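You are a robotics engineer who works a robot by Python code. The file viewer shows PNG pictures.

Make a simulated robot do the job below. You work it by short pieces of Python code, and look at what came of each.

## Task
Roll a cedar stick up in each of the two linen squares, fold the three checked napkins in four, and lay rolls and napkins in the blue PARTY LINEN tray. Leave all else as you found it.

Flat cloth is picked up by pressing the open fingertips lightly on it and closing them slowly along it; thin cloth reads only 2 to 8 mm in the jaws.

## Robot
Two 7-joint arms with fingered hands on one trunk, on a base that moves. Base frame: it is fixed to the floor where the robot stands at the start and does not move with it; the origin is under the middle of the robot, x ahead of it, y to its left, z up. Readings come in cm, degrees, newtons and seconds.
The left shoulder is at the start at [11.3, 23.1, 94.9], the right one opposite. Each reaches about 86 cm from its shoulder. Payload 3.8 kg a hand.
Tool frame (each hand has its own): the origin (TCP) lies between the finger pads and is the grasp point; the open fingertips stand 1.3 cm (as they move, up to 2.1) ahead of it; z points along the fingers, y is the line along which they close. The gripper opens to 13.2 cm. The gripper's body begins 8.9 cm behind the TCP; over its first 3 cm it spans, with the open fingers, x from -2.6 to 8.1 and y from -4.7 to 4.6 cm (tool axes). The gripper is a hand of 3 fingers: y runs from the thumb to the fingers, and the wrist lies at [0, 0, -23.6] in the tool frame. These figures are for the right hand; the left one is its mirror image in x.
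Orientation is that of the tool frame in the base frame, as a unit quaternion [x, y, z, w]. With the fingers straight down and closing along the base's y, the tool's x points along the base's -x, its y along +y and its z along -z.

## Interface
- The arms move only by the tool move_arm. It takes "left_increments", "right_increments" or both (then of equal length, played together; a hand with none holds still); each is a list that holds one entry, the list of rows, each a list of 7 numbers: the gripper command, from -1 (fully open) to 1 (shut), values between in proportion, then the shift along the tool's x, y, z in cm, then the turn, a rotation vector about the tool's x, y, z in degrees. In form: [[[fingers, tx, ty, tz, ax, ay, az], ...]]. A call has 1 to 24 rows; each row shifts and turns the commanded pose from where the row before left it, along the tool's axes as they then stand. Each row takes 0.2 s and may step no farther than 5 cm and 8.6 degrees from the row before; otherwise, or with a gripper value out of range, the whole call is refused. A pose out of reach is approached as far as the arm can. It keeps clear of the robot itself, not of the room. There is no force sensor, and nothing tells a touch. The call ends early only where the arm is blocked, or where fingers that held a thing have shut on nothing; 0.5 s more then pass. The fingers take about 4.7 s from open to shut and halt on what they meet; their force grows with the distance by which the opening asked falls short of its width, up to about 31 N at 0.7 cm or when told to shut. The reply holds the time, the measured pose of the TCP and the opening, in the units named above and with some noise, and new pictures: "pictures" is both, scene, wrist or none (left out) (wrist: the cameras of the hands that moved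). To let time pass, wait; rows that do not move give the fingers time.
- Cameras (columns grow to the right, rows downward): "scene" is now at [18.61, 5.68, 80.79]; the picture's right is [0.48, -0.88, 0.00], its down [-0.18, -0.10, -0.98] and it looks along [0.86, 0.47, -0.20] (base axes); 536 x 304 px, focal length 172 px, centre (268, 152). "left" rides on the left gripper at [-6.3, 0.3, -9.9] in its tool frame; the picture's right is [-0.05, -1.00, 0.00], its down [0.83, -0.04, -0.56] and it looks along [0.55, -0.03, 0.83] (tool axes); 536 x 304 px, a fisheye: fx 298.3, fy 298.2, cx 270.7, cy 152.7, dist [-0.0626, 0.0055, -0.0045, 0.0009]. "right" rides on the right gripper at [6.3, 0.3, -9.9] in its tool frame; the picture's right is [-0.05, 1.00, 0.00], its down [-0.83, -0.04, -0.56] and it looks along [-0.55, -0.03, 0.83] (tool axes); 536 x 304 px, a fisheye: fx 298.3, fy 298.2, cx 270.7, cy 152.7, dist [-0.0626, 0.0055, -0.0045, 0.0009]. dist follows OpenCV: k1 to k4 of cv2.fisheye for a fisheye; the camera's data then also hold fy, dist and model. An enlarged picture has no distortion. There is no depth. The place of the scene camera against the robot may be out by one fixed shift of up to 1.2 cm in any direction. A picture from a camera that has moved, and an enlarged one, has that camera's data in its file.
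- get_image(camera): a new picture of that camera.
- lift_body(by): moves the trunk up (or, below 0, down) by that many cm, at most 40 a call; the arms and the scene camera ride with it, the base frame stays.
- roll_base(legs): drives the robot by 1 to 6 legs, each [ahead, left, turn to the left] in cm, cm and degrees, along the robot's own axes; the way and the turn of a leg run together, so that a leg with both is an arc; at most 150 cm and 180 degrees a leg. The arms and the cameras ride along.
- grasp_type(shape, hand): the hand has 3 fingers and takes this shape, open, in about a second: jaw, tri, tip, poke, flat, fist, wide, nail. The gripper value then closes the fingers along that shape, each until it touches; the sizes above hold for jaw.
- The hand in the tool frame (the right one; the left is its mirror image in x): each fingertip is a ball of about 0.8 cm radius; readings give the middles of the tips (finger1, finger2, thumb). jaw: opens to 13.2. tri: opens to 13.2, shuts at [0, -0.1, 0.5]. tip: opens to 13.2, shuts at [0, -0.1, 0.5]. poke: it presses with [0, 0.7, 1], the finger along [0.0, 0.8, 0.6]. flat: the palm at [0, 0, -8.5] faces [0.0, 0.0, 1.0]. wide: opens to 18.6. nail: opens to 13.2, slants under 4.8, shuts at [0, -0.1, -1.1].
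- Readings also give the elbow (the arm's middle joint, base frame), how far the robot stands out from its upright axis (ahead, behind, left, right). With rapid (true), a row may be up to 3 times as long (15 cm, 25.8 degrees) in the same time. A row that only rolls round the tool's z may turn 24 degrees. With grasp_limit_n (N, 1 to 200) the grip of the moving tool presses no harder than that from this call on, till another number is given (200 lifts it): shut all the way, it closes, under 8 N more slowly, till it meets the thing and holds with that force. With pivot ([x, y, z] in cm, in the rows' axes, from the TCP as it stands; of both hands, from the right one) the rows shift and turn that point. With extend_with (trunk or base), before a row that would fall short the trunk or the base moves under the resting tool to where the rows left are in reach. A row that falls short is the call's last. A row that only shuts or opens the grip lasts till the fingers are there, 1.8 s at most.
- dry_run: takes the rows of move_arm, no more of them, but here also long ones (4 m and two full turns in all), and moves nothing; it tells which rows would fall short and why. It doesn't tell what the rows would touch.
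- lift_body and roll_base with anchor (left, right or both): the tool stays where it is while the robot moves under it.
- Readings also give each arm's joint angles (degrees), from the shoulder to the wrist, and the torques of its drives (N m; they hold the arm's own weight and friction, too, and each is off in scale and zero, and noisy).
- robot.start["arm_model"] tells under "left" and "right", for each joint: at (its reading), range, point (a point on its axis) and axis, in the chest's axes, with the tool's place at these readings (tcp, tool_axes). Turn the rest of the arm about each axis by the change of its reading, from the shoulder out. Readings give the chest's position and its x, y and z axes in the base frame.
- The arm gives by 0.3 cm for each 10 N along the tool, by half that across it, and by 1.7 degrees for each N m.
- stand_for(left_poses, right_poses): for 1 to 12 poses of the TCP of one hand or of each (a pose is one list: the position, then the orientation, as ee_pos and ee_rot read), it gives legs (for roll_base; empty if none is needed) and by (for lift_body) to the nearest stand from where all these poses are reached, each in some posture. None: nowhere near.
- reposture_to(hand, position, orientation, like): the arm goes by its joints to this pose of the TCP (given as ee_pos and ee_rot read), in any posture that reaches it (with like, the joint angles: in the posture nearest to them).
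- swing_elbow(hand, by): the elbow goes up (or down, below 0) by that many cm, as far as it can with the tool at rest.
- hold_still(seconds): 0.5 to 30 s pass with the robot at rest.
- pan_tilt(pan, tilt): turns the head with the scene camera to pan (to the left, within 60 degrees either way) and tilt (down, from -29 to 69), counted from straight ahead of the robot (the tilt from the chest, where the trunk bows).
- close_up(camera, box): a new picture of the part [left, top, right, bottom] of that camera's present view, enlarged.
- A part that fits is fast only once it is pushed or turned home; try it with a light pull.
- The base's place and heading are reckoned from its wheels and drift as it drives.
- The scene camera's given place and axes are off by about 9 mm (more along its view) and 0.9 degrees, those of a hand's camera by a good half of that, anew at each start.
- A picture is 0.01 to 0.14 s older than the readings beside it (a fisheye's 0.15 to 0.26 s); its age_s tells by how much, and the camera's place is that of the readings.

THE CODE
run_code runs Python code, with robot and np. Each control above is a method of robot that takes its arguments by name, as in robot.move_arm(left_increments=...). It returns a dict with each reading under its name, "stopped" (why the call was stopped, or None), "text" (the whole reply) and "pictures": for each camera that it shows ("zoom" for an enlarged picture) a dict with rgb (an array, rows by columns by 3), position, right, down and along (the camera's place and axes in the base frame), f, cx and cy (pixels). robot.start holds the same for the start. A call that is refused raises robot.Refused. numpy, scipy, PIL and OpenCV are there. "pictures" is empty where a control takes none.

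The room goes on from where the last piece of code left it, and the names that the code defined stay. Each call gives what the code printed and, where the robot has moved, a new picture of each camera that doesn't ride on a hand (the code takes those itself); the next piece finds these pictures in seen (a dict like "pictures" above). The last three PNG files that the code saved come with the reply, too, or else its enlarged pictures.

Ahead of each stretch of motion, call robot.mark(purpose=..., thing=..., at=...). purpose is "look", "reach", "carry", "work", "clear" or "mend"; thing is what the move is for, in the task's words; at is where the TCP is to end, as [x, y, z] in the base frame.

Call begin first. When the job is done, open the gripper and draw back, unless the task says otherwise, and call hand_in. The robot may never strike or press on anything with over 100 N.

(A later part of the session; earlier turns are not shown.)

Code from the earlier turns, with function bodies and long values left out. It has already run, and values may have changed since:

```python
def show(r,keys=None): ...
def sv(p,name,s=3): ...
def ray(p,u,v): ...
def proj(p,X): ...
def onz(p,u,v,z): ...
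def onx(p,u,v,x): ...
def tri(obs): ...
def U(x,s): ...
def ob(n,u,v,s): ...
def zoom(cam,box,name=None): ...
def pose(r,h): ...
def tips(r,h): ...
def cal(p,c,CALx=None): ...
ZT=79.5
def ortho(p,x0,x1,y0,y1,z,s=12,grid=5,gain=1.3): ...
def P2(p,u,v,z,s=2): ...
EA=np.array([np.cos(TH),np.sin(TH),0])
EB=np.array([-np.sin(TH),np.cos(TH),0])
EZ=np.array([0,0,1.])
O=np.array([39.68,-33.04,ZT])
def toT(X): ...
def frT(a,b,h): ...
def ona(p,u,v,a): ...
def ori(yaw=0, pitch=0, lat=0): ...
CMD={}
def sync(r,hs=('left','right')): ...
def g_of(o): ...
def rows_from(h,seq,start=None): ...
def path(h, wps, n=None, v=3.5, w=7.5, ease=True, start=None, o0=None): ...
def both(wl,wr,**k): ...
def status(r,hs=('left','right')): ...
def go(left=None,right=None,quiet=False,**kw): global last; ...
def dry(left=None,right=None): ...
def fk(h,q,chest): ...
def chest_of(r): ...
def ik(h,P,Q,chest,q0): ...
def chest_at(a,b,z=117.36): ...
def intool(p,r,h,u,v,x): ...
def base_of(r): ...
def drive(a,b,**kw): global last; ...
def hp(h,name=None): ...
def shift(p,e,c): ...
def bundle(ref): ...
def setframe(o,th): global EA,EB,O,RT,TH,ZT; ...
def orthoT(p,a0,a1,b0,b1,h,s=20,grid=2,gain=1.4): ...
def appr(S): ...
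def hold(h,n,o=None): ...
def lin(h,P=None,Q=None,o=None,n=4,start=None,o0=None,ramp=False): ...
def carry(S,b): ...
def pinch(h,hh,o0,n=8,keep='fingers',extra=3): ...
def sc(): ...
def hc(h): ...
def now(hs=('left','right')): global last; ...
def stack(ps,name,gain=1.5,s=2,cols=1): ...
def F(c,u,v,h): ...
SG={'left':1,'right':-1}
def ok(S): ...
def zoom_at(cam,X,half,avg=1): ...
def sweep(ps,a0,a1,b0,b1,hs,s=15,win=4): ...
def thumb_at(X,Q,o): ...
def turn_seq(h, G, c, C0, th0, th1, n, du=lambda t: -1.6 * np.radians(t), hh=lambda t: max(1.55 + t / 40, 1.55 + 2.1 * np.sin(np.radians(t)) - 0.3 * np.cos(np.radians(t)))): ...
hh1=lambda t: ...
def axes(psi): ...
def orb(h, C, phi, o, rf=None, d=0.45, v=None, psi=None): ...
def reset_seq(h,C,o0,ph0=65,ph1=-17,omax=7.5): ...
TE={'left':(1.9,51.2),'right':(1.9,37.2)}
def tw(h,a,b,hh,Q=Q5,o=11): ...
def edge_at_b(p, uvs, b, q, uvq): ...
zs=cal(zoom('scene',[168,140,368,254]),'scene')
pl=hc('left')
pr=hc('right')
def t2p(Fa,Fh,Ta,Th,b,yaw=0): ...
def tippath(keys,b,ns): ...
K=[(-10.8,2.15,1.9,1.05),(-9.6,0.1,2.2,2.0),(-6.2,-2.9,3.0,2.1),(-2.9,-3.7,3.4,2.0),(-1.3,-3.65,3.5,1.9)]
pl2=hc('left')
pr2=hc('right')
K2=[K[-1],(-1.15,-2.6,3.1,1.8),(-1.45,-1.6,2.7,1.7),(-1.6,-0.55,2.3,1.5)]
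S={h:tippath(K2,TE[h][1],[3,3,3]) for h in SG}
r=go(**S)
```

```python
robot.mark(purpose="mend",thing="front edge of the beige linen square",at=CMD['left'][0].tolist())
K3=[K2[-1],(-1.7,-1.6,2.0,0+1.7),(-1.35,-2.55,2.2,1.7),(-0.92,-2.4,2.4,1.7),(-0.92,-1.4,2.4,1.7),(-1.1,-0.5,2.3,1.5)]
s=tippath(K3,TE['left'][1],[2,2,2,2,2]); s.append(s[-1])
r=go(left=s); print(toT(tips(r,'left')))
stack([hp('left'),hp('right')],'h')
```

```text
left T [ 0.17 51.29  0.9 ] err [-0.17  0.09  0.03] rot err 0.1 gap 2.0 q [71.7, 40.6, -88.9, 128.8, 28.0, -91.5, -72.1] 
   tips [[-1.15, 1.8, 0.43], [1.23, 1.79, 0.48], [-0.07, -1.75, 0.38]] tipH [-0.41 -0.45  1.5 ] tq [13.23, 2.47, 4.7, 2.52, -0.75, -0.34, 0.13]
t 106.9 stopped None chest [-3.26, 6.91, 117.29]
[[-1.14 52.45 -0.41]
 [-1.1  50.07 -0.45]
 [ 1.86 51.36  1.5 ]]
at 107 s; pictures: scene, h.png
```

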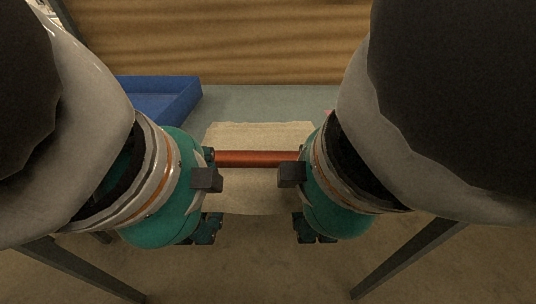

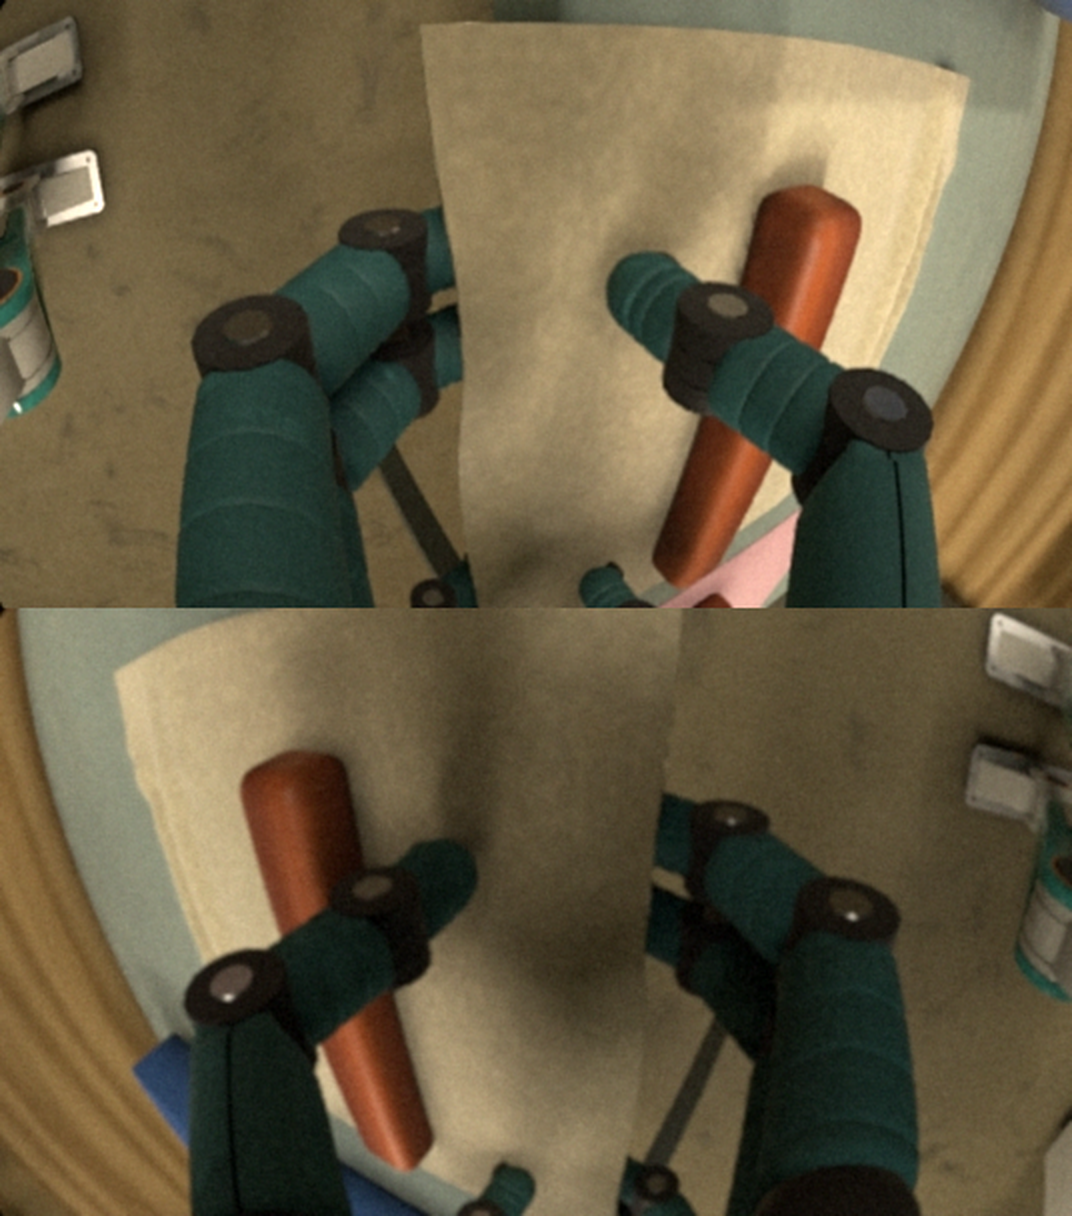

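```python
robot.mark(purpose="work",thing="front edge of the beige linen square",at=frT(-.8,37.2,1.3).tolist())
S={}
for h in SG:
    da=.15 if h=='left' else .05
    s=lin(h,frT(-0.75+da,TE[h][1],1.25),ori(0,38),o=0,n=6,ramp=True); S[h]=s+[s[-1]]*3
r=go(**S,grasp_limit_n=12)
stack([hp('left'),hp('right')],'h')
```

```text
left T [-0.8  51.25  1.29] err [-0.2   0.05  0.04] rot err 0.3 gap 0.0 q [70.5, 38.7, -92.6, 131.8, 18.8, -97.1, -68.3] 
   tips [[-1.09, 0.27, 0.55], [1.23, 0.45, 0.63], [0.06, -0.63, 0.46]] tipH [0.69 0.51 1.31] tq [12.17, 1.91, 4.35, 2.61, -0.36, -0.43, 0.08]
right T [-0.79 37.36  1.38] err [-0.09  0.16  0.13] rot err 0.3 gap 0.0 q [81.2, 34.9, -101.8, 130.5, 23.9, -94.4, -56.9] 
   tips [[1.28, 0.59, 0.62], [-1.2, 0.58, 0.59], [0.0, -0.58, 0.51]] tipH [0.52 0.56 1.34] tq [11.66, 3.26, 3.94, 1.66, -0.16, -0.18, 0.03]
t 109.2 stopped None chest [-3.25, 6.88, 117.29]
at 109 s; pictures: scene, h.png
```

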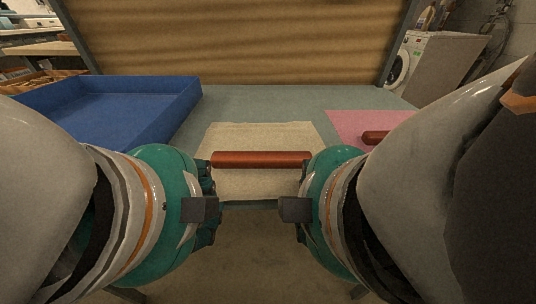

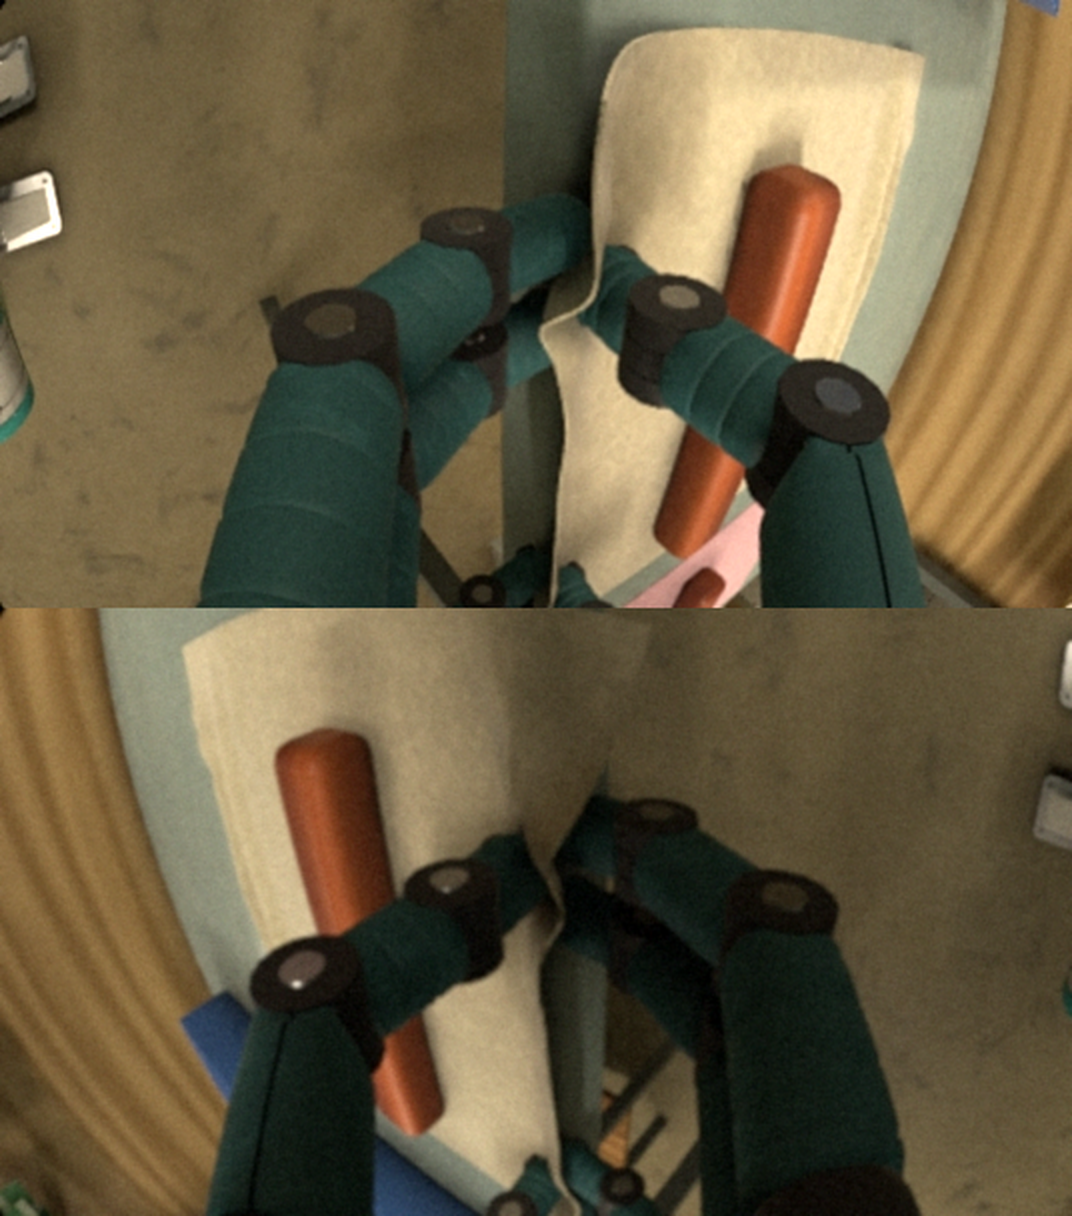

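```python
def pw(a,b,hh,p,o=None):
    Q=ori(0,p); return (frT(a,b,hh)-Q.apply([0,0,.5]),Q,o)
FL=[(0.7,3.7,30),(3.6,5.8,14),(7.3,5.5,-8),(9.9,4.0,-26)]
S=both(*[[pw(a,TE[h][1],hh,p) for a,hh,p in FL] for h in('left','right')],v=1.2,w=5.5)
if ok(S):
    robot.mark(purpose="work",thing="front edge of the beige linen square",at=S['right'][-1][0].tolist())
    r=go(**S)
    stack([hp('left'),hp('right')],'h'); stack([zoom('scene',[178,110,358,212])],'z')
```

```text
left T [ 9.9  51.16  4.47] err [-0.22 -0.04  0.02] rot err 0.2 gap 0.0 q [83.8, 25.1, -70.9, 53.9, 97.1, -100.0, -134.7] 
   tips [[-1.09, 0.27, 0.55], [1.18, 0.5, 0.54], [-0.01, -0.46, 0.47]] tipH [4.1  4.2  3.85] tq [18.34, 4.44, 3.99, 1.3, -0.19, -0.53, 0.15]
right T [ 9.96 37.43  4.53] err [-0.16  0.23  0.08] rot err 0.3 gap 0.0 q [88.2, 24.5, -80.1, 52.4, 105.6, -95.5, -135.3] 
   tips [[1.25, 0.39, 0.6], [-1.22, 0.25, 0.69], [0.04, -0.64, 0.57]] tipH [4.17 4.02 3.74] tq [18.42, 5.86, 3.87, -0.44, -0.16, -0.44, 0.13]
t 112.9 stopped None chest [-3.24, 6.88, 117.28]
at 113 s; pictures: scene, h.png, z.png
```

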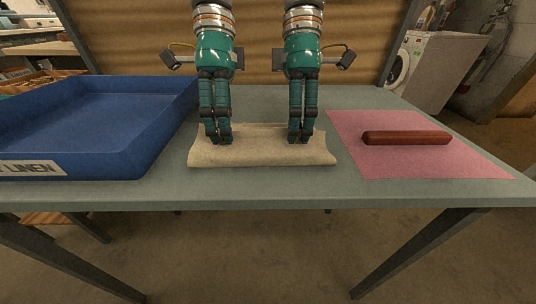

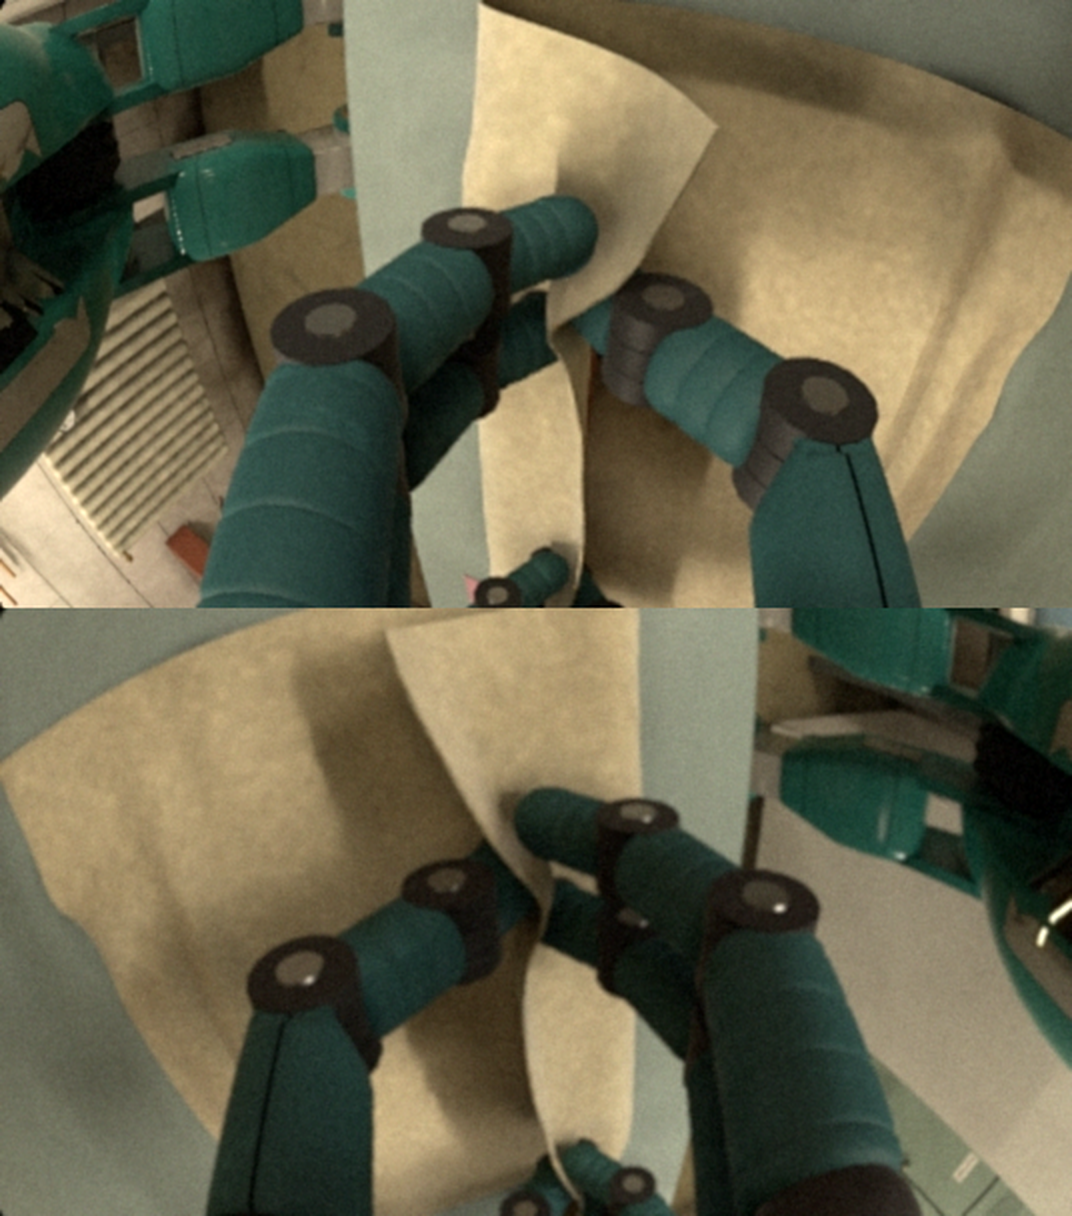

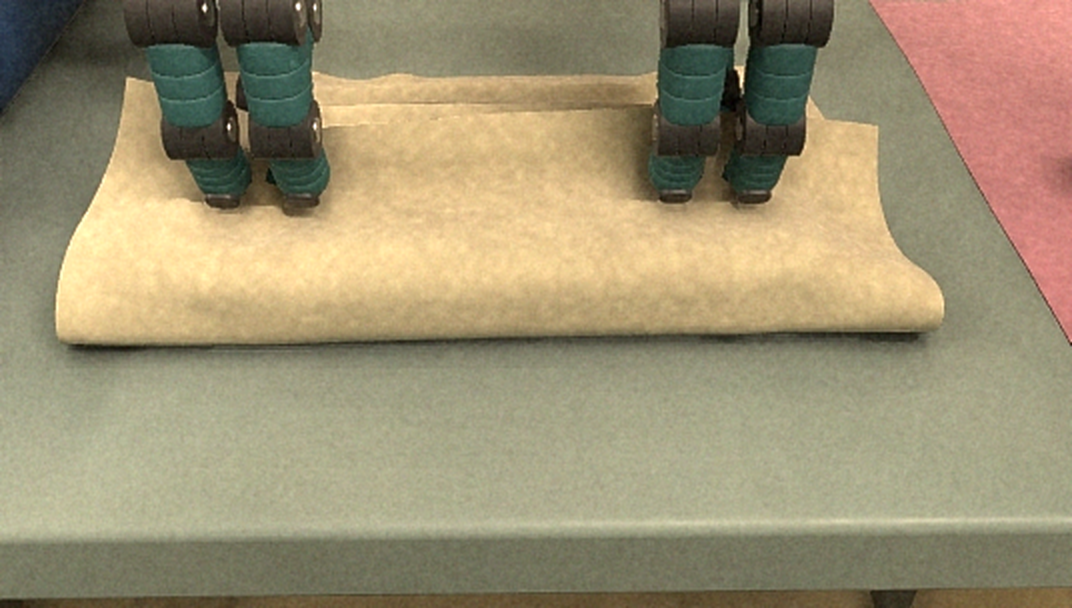

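```python
zs=cal(zoom('scene',[178,110,358,212]),'scene')
print('fold bottom',toT(onz(zs,150,171,ZT+.5)),toT(onz(zs,400,167,ZT+.5)))
S=both(*[[pw(10.7,TE[h][1],3.3,-26)] for h in('left','right')],v=.5)
r=go(**S,quiet=True)
zs=cal(zoom('scene',[178,110,358,212]),'scene')
stack([hp('left'),hp('right')],'h'); stack([zs],'z')
```

```text
fold bottom [ 5.77 49.48  0.5 ] [ 6.09 35.19  0.5 ]
at 114 s; pictures: scene, h.png, z.png
```

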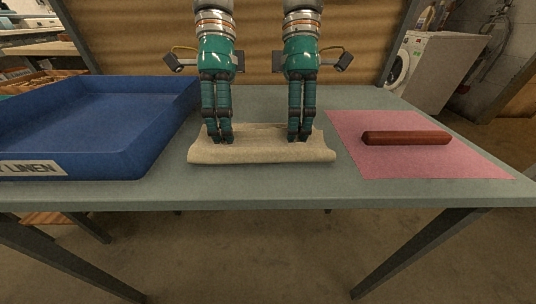

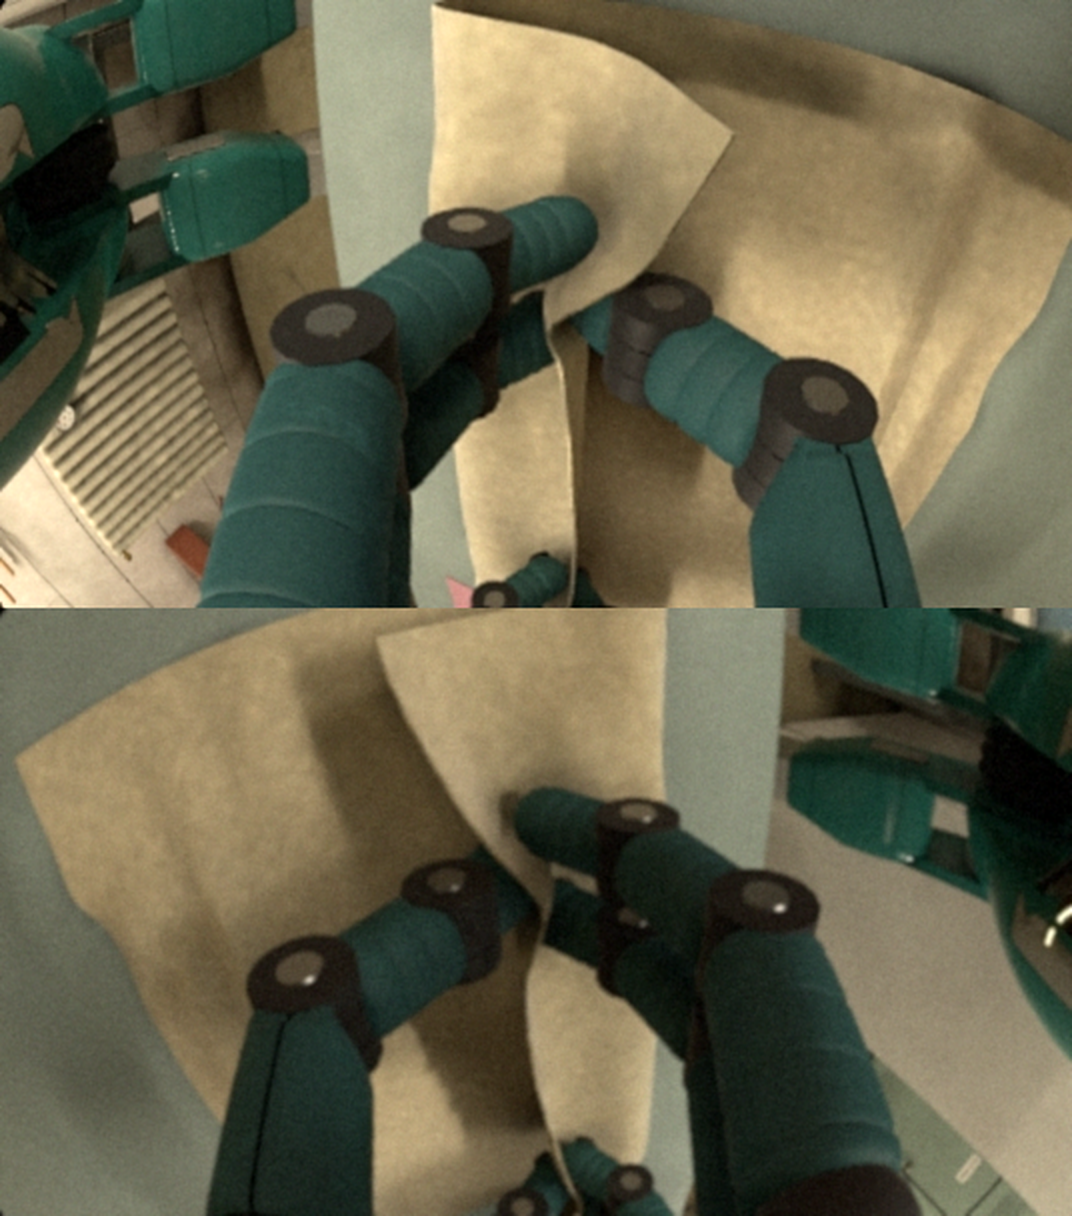

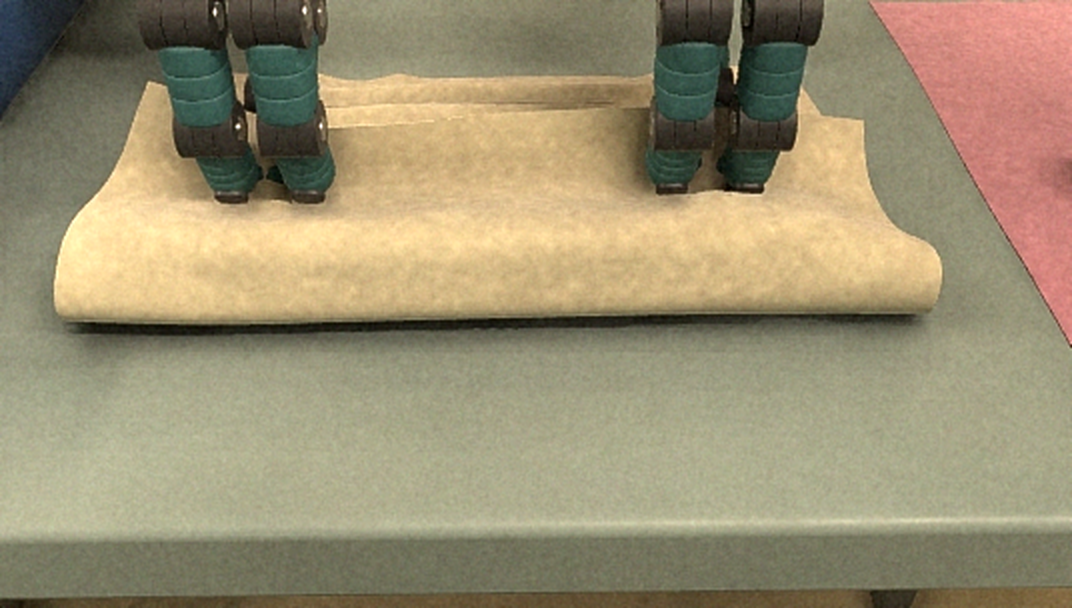

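```python
S={}
for h in SG:
    s=[]
    for t in np.arange(1,10)/9:
        o=4.6*t; Q=ori(0,-26+12*t); X=frT(10.2-.5*t,TE[h][1],3.6+.9*t)
        s.append((X-Q.apply([0,max(.5,(o-.5)/2+.82),.5]),Q,o))
    S[h]=s+[s[-1]]
robot.mark(purpose="clear",thing="front edge of the beige linen square",at=S['right'][-1][0].tolist())
r=go(**S)
for h in SG: print(toT(tips(r,h)))
stack([hp('left'),hp('right')],'h'); stack([zoom('scene',[178,110,358,212])],'z')
```

```text
left T [12.4  51.27  4.32] err [-0.21  0.07  0.03] rot err 0.3 gap 4.52 q [84.6, 30.0, -72.7, 64.7, 91.4, -91.1, -129.5] 
   tips [[-1.2, 3.04, 0.49], [1.19, 3.2, 0.43], [0.03, -3.24, 0.42]] tipH [4.58 4.67 3.13] tq [19.15, 2.84, 5.54, 0.93, 0.22, -0.33, 0.05]
right T [12.54 37.31  4.31] err [-0.07  0.11  0.02] rot err 0.4 gap 4.56 q [89.8, 29.5, -82.2, 63.4, 99.4, -85.7, -129.2] 
   tips [[1.25, 3.16, 0.49], [-1.2, 2.96, 0.53], [-0.02, -3.24, 0.42]] tipH [4.6  4.5  3.12] tq [18.5, 5.23, 5.63, -0.39, 0.25, -0.25, 0.03]
t 116.5 stopped None chest [-3.23, 6.89, 117.23]
[[ 9.33 52.48  4.58]
 [ 9.18 50.09  4.67]
 [15.44 51.24  3.13]]
[[ 9.35 36.06  4.6 ]
 [ 9.53 38.51  4.5 ]
 [15.58 37.33  3.12]]
at 117 s; pictures: scene, h.png, z.png
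```

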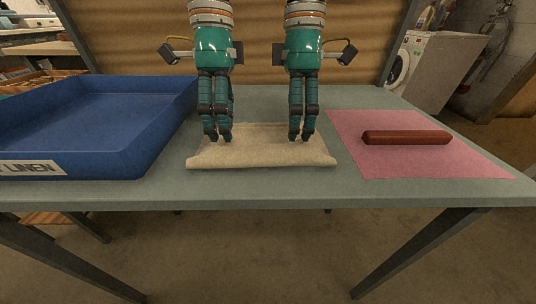

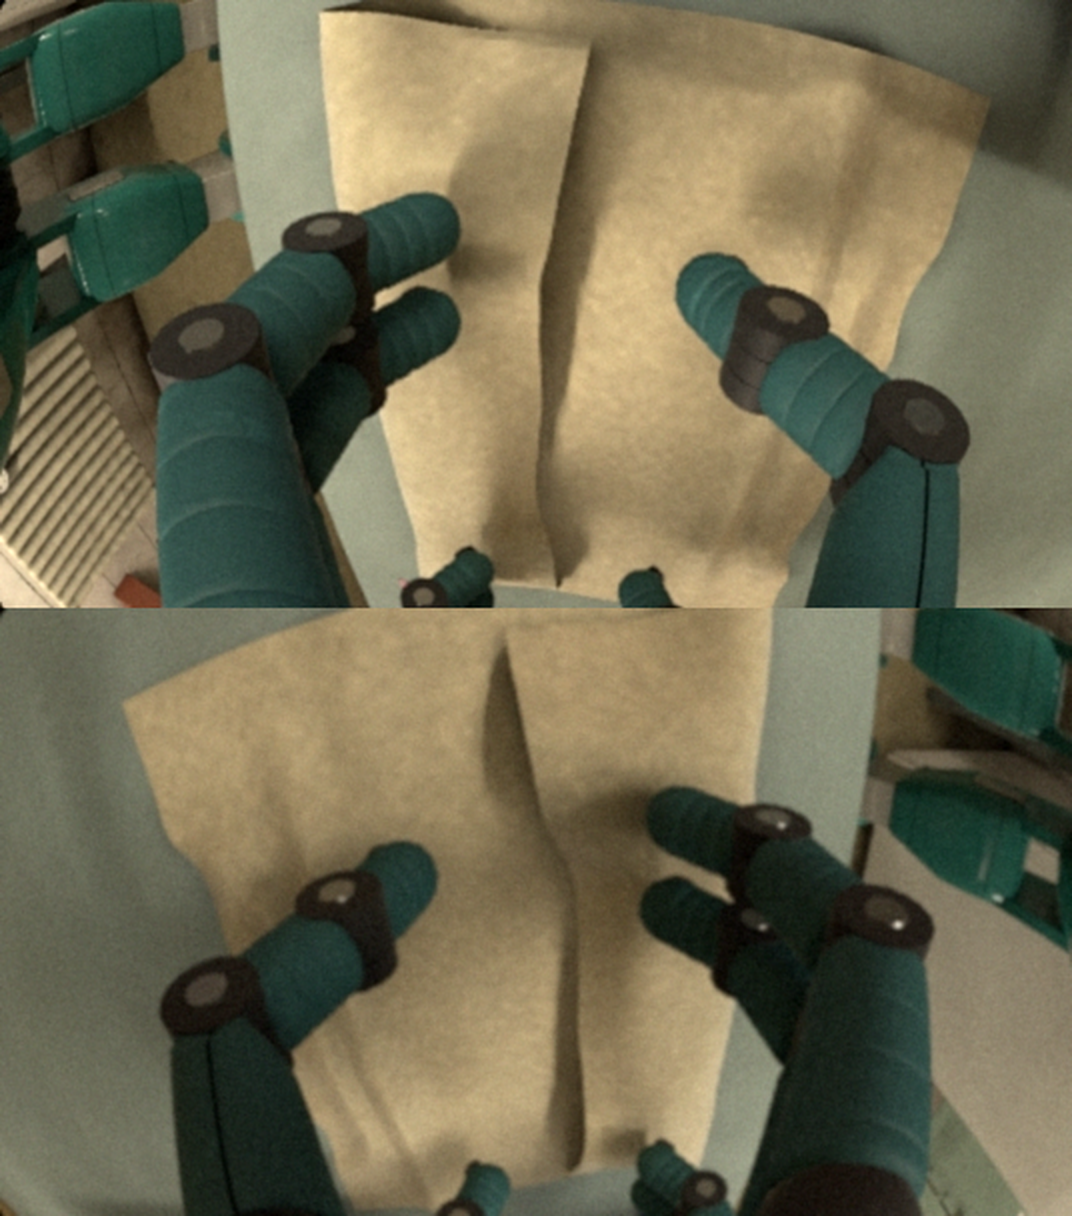

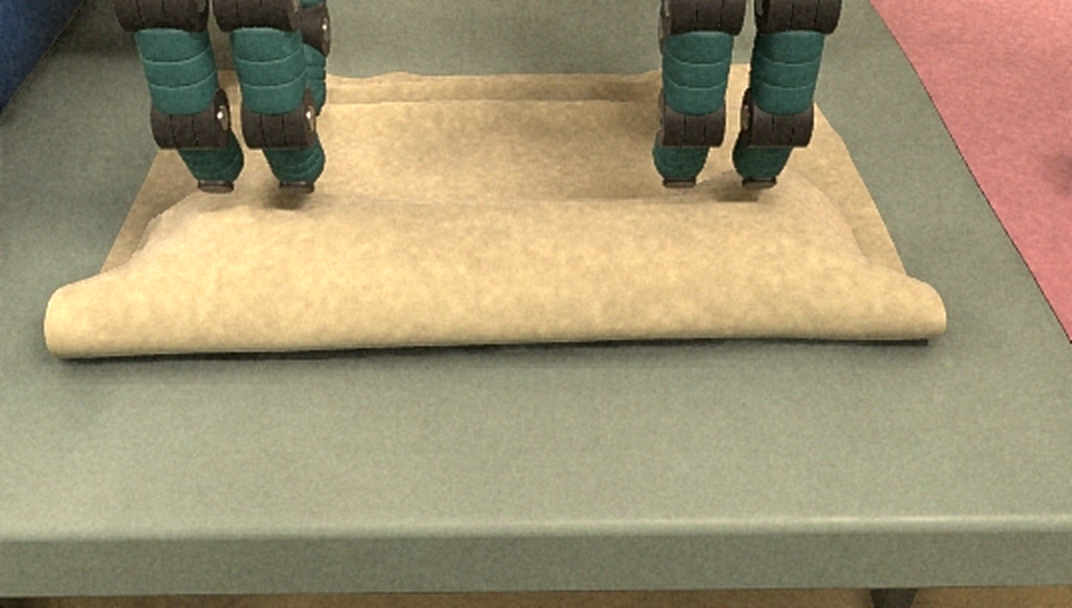

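```python
Q8=ori(0,-8); BC=44.1; VR=6.0
def fw(h,a,hh,Q=Q8,o=8.5,b=None): 
    return (frT(a+(.15 if h=='left' else .05),(BC+SG[h]*VR) if b is None else b,hh)-Q.apply([0,o/2+.82,.5]),Q,o)
S=both(*[[fw(h,8.0,5.3),fw(h,7.8,3.85)] for h in('left','right')],v=.6)
for h in SG: S[h]=[(p,q,8.5) for p,q,o in S[h]]; S[h].append(S[h][-1])
robot.mark(purpose="work",thing="beige linen roll",at=S['right'][-1][0].tolist())
r=go(**S)
for h in SG: print(toT(tips(r,h)))
stack([hp('left'),hp('right')],'h'); stack([zoom('scene',[178,110,358,212])],'z')
```

```text
left T [12.9  50.11  3.7 ] err [-0.14  0.01  0.06] rot err 0.4 gap 8.36 q [84.1, 30.6, -73.2, 69.7, 86.8, -87.0, -124.7] 
   tips [[-1.17, 5.02, 0.52], [1.22, 5.06, 0.62], [-0.07, -5.09, 0.46]] tipH [3.92 3.82 2.51] tq [18.94, 2.97, 5.56, 1.03, 0.07, -0.26, 0.07]
right T [12.82 38.2   3.65] err [-0.12  0.1   0.01] rot err 0.4 gap 8.26 q [89.5, 30.8, -82.7, 69.4, 94.5, -81.1, -123.9] 
   tips [[1.23, 4.99, 0.47], [-1.21, 4.98, 0.49], [-0.04, -5.09, 0.41]] tipH [3.9  3.87 2.52] tq [17.88, 4.69, 5.62, -0.24, 0.08, -0.09, 0.05]
t 119.8 stopped None chest [-3.23, 6.89, 117.23]
[[ 7.86 51.26  3.92]
 [ 7.81 48.87  3.82]
 [17.87 50.2   2.51]]
[[ 7.82 36.98  3.9 ]
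 [ 7.83 39.42  3.87]
 [17.8  38.22  2.52]]
at 120 s; pictures: scene, h.png, z.png
```

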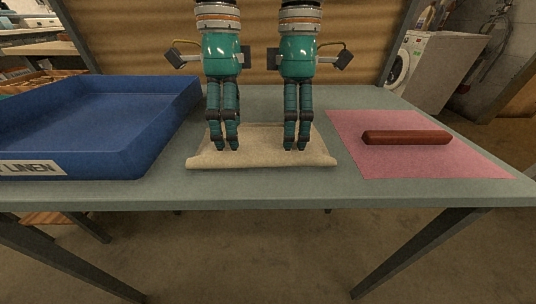

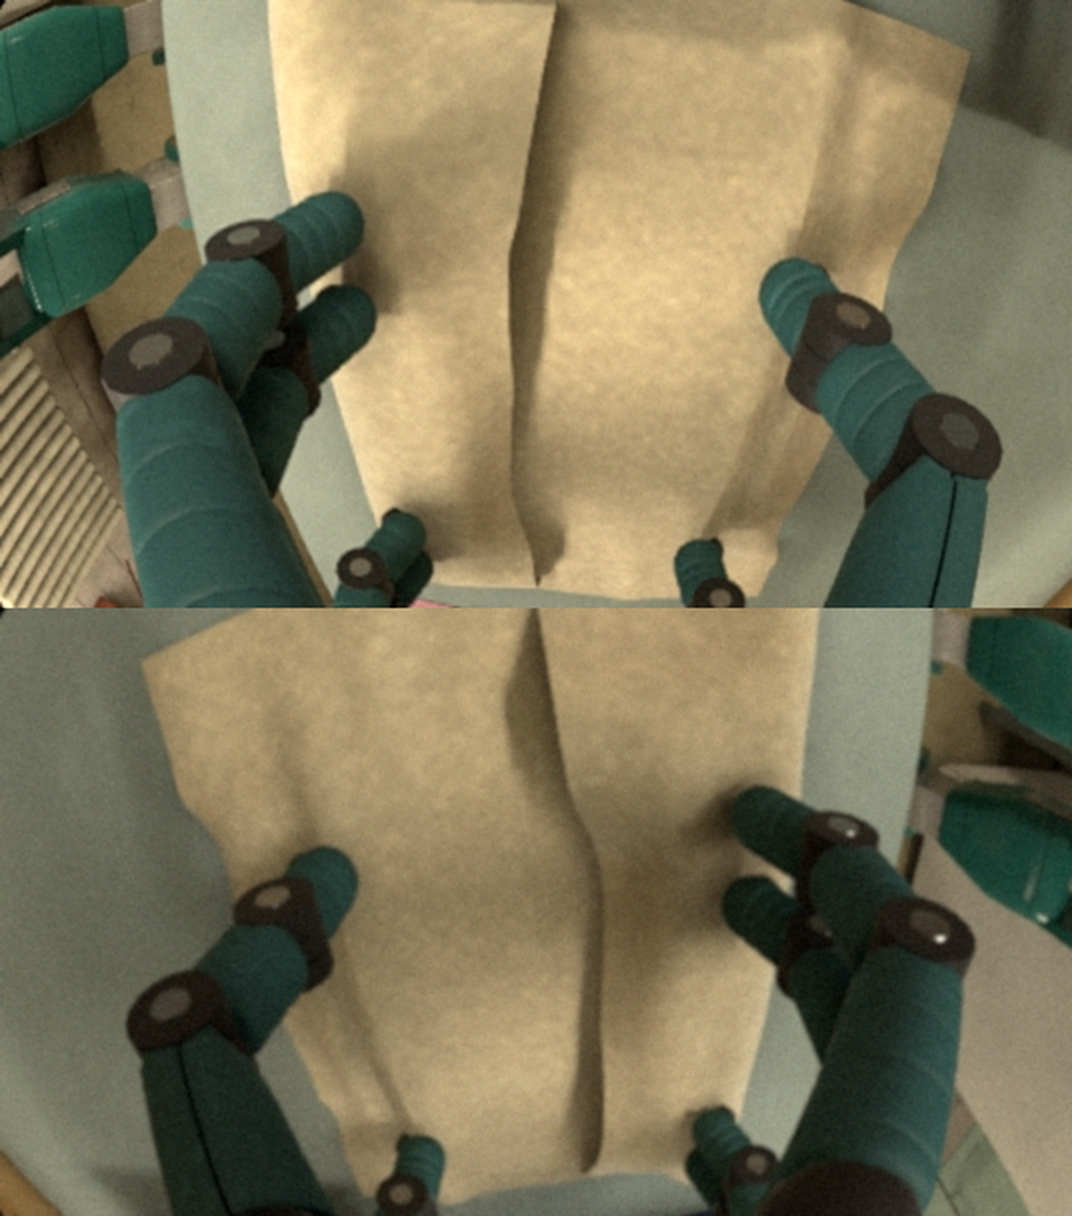

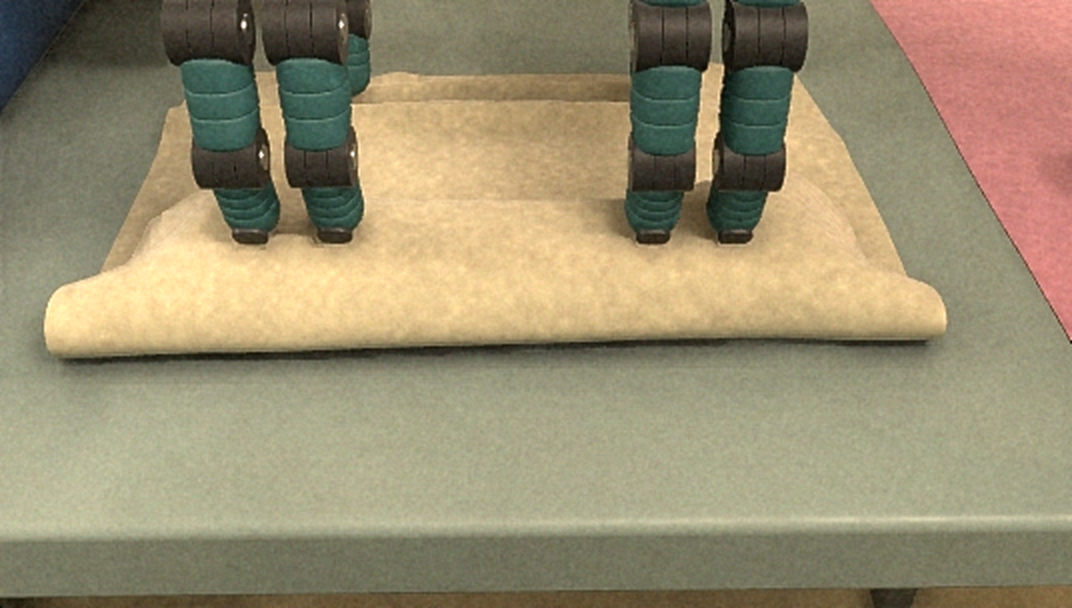

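```python
def stroke_pts(a0,h0): return [(a0,h0-.27),(a0+.5,h0-.2),(a0+1.1,h0-.12),(a0+1.7,h0-.13),(a0+2.3,h0-.25),(a0+2.9,h0-.5),(a0+3.4,h0-.8)]
S={h:[fw(h,a,hh) for a,hh in stroke_pts(7.8,3.9)[:5]] for h in SG}
r=go(**S)
for h in SG: print(toT(tips(r,h)))
stack([hp('left'),hp('right')],'h'); stack([zoom('scene',[178,110,358,212])],'z')
```

```text
left T [15.21 50.09  3.49] err [-0.13 -0.01  0.05] rot err 0.3 gap 8.36 q [85.1, 27.6, -72.9, 61.7, 86.6, -86.9, -129.6] 
   tips [[-1.17, 5.02, 0.52], [1.22, 5.06, 0.62], [-0.07, -5.09, 0.46]] tipH [3.67 3.57 2.34] tq [18.87, 3.78, 5.01, 1.36, -0.05, -0.16, 0.15]
right T [15.05 38.23  3.55] err [-0.19  0.13  0.11] rot err 0.3 gap 8.56 q [89.8, 27.7, -82.0, 61.1, 94.7, -82.0, -129.1] 
   tips [[1.28, 5.13, 0.5], [-1.13, 5.23, 0.55], [-0.04, -5.09, 0.41]] tipH [3.79 3.75 2.42] tq [17.48, 5.05, 4.36, -0.31, -0.22, 0.17, 0.12]
t 121.3 stopped None chest [-3.25, 6.89, 117.24]
[[10.16 51.24  3.67]
 [10.12 48.85  3.57]
 [20.19 50.18  2.34]]
[[ 9.9  36.96  3.79]
 [ 9.8  39.37  3.75]
 [20.03 38.25  2.42]]
at 121 s; pictures: scene, h.png, z.png
```

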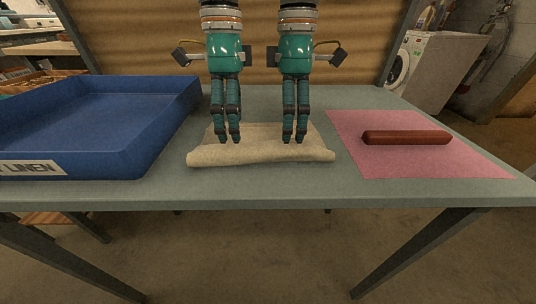

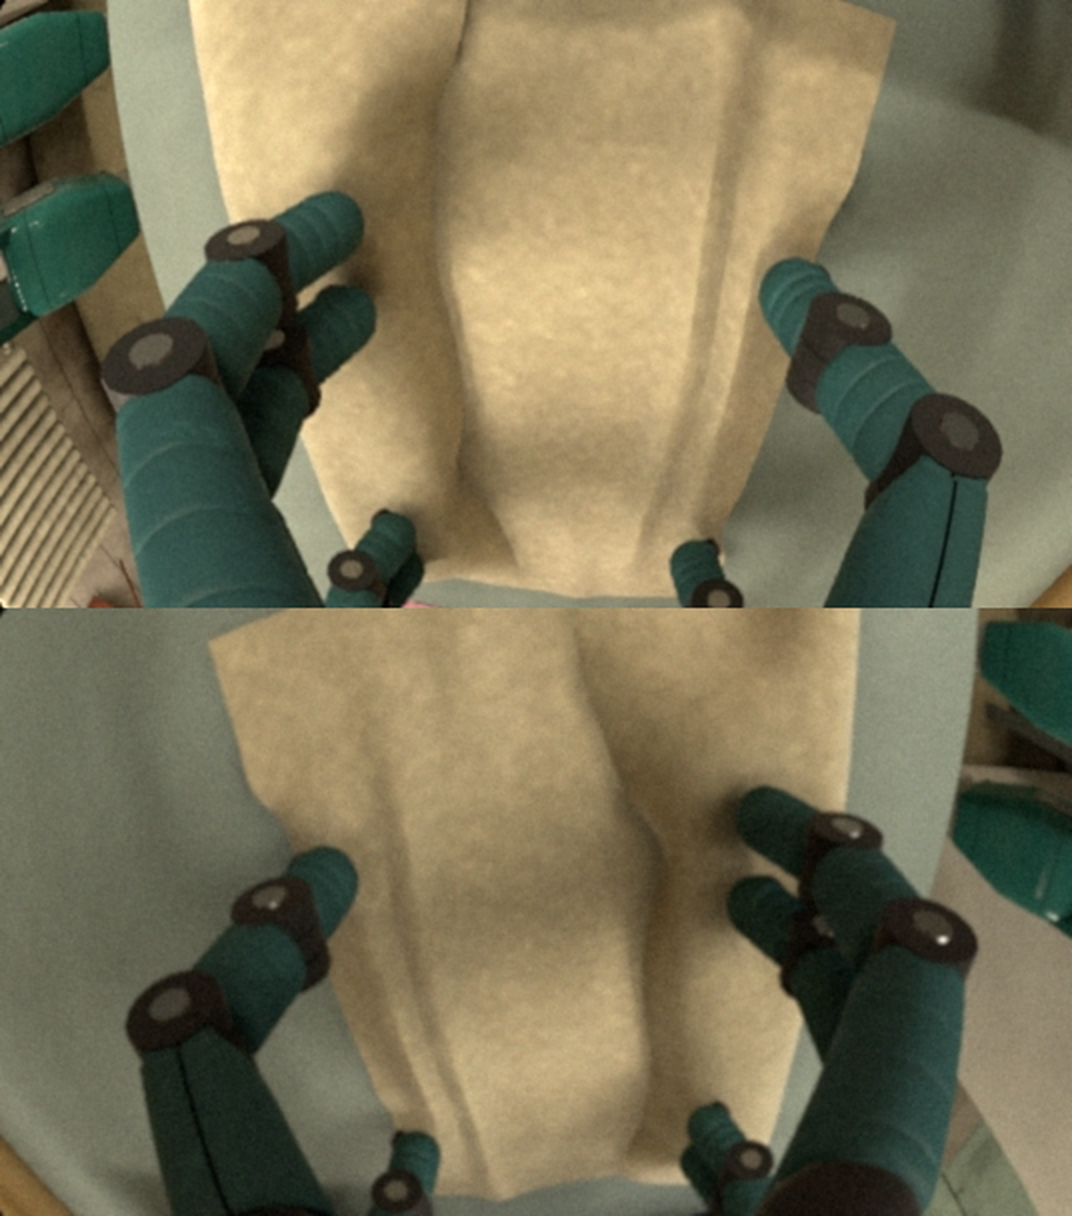

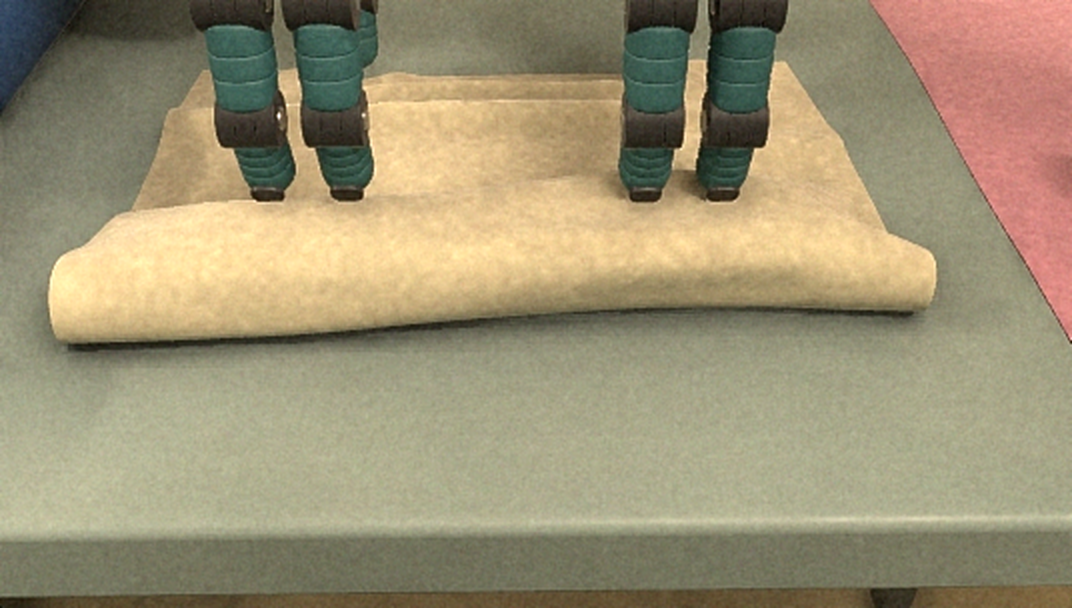

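```python
S={h:[fw(h,a,hh-(.1 if h=='left' else 0)) for a,hh in [(10.6,3.42),(11.1,3.15),(11.5,2.85)]] for h in SG}
r=go(**S)
stack([zoom('scene',[178,110,358,212])],'z0')
S={h:[fw(h,a,hh) for a,hh in [(11.6,3.6),(11.4,4.6),(10.8,5.0)]] for h in SG}
r=go(**S,quiet=True)
stack([hp('left'),hp('right')],'h'); stack([zoom('scene',[178,110,358,212])],'z')
```

```text
left T [16.65 50.07  2.62] err [-0.09 -0.03  0.08] rot err 0.4 gap 8.36 q [85.3, 24.7, -72.9, 54.8, 86.2, -86.3, -133.7] 
   tips [[-1.17, 5.02, 0.52], [1.22, 5.06, 0.62], [-0.07, -5.09, 0.46]] tipH [2.79 2.69 1.48] tq [18.71, 2.83, 4.69, 1.08, 0.02, -0.23, 0.07]
right T [16.65 38.15  2.7 ] err [0.01 0.05 0.06] rot err 0.2 gap 8.4 q [89.5, 24.7, -81.8, 54.0, 94.5, -82.0, -133.3] 
   tips [[1.19, 5.02, 0.6], [-1.23, 4.98, 0.63], [-0.04, -5.09, 0.41]] tipH [2.8  2.75 1.6 ] tq [18.73, 4.18, 5.01, -0.31, 0.09, -0.11, 0.06]
t 123.1 stopped None chest [-3.21, 6.89, 117.23]
at 125 s; pictures: scene, z0.png, h.png, z.png
```

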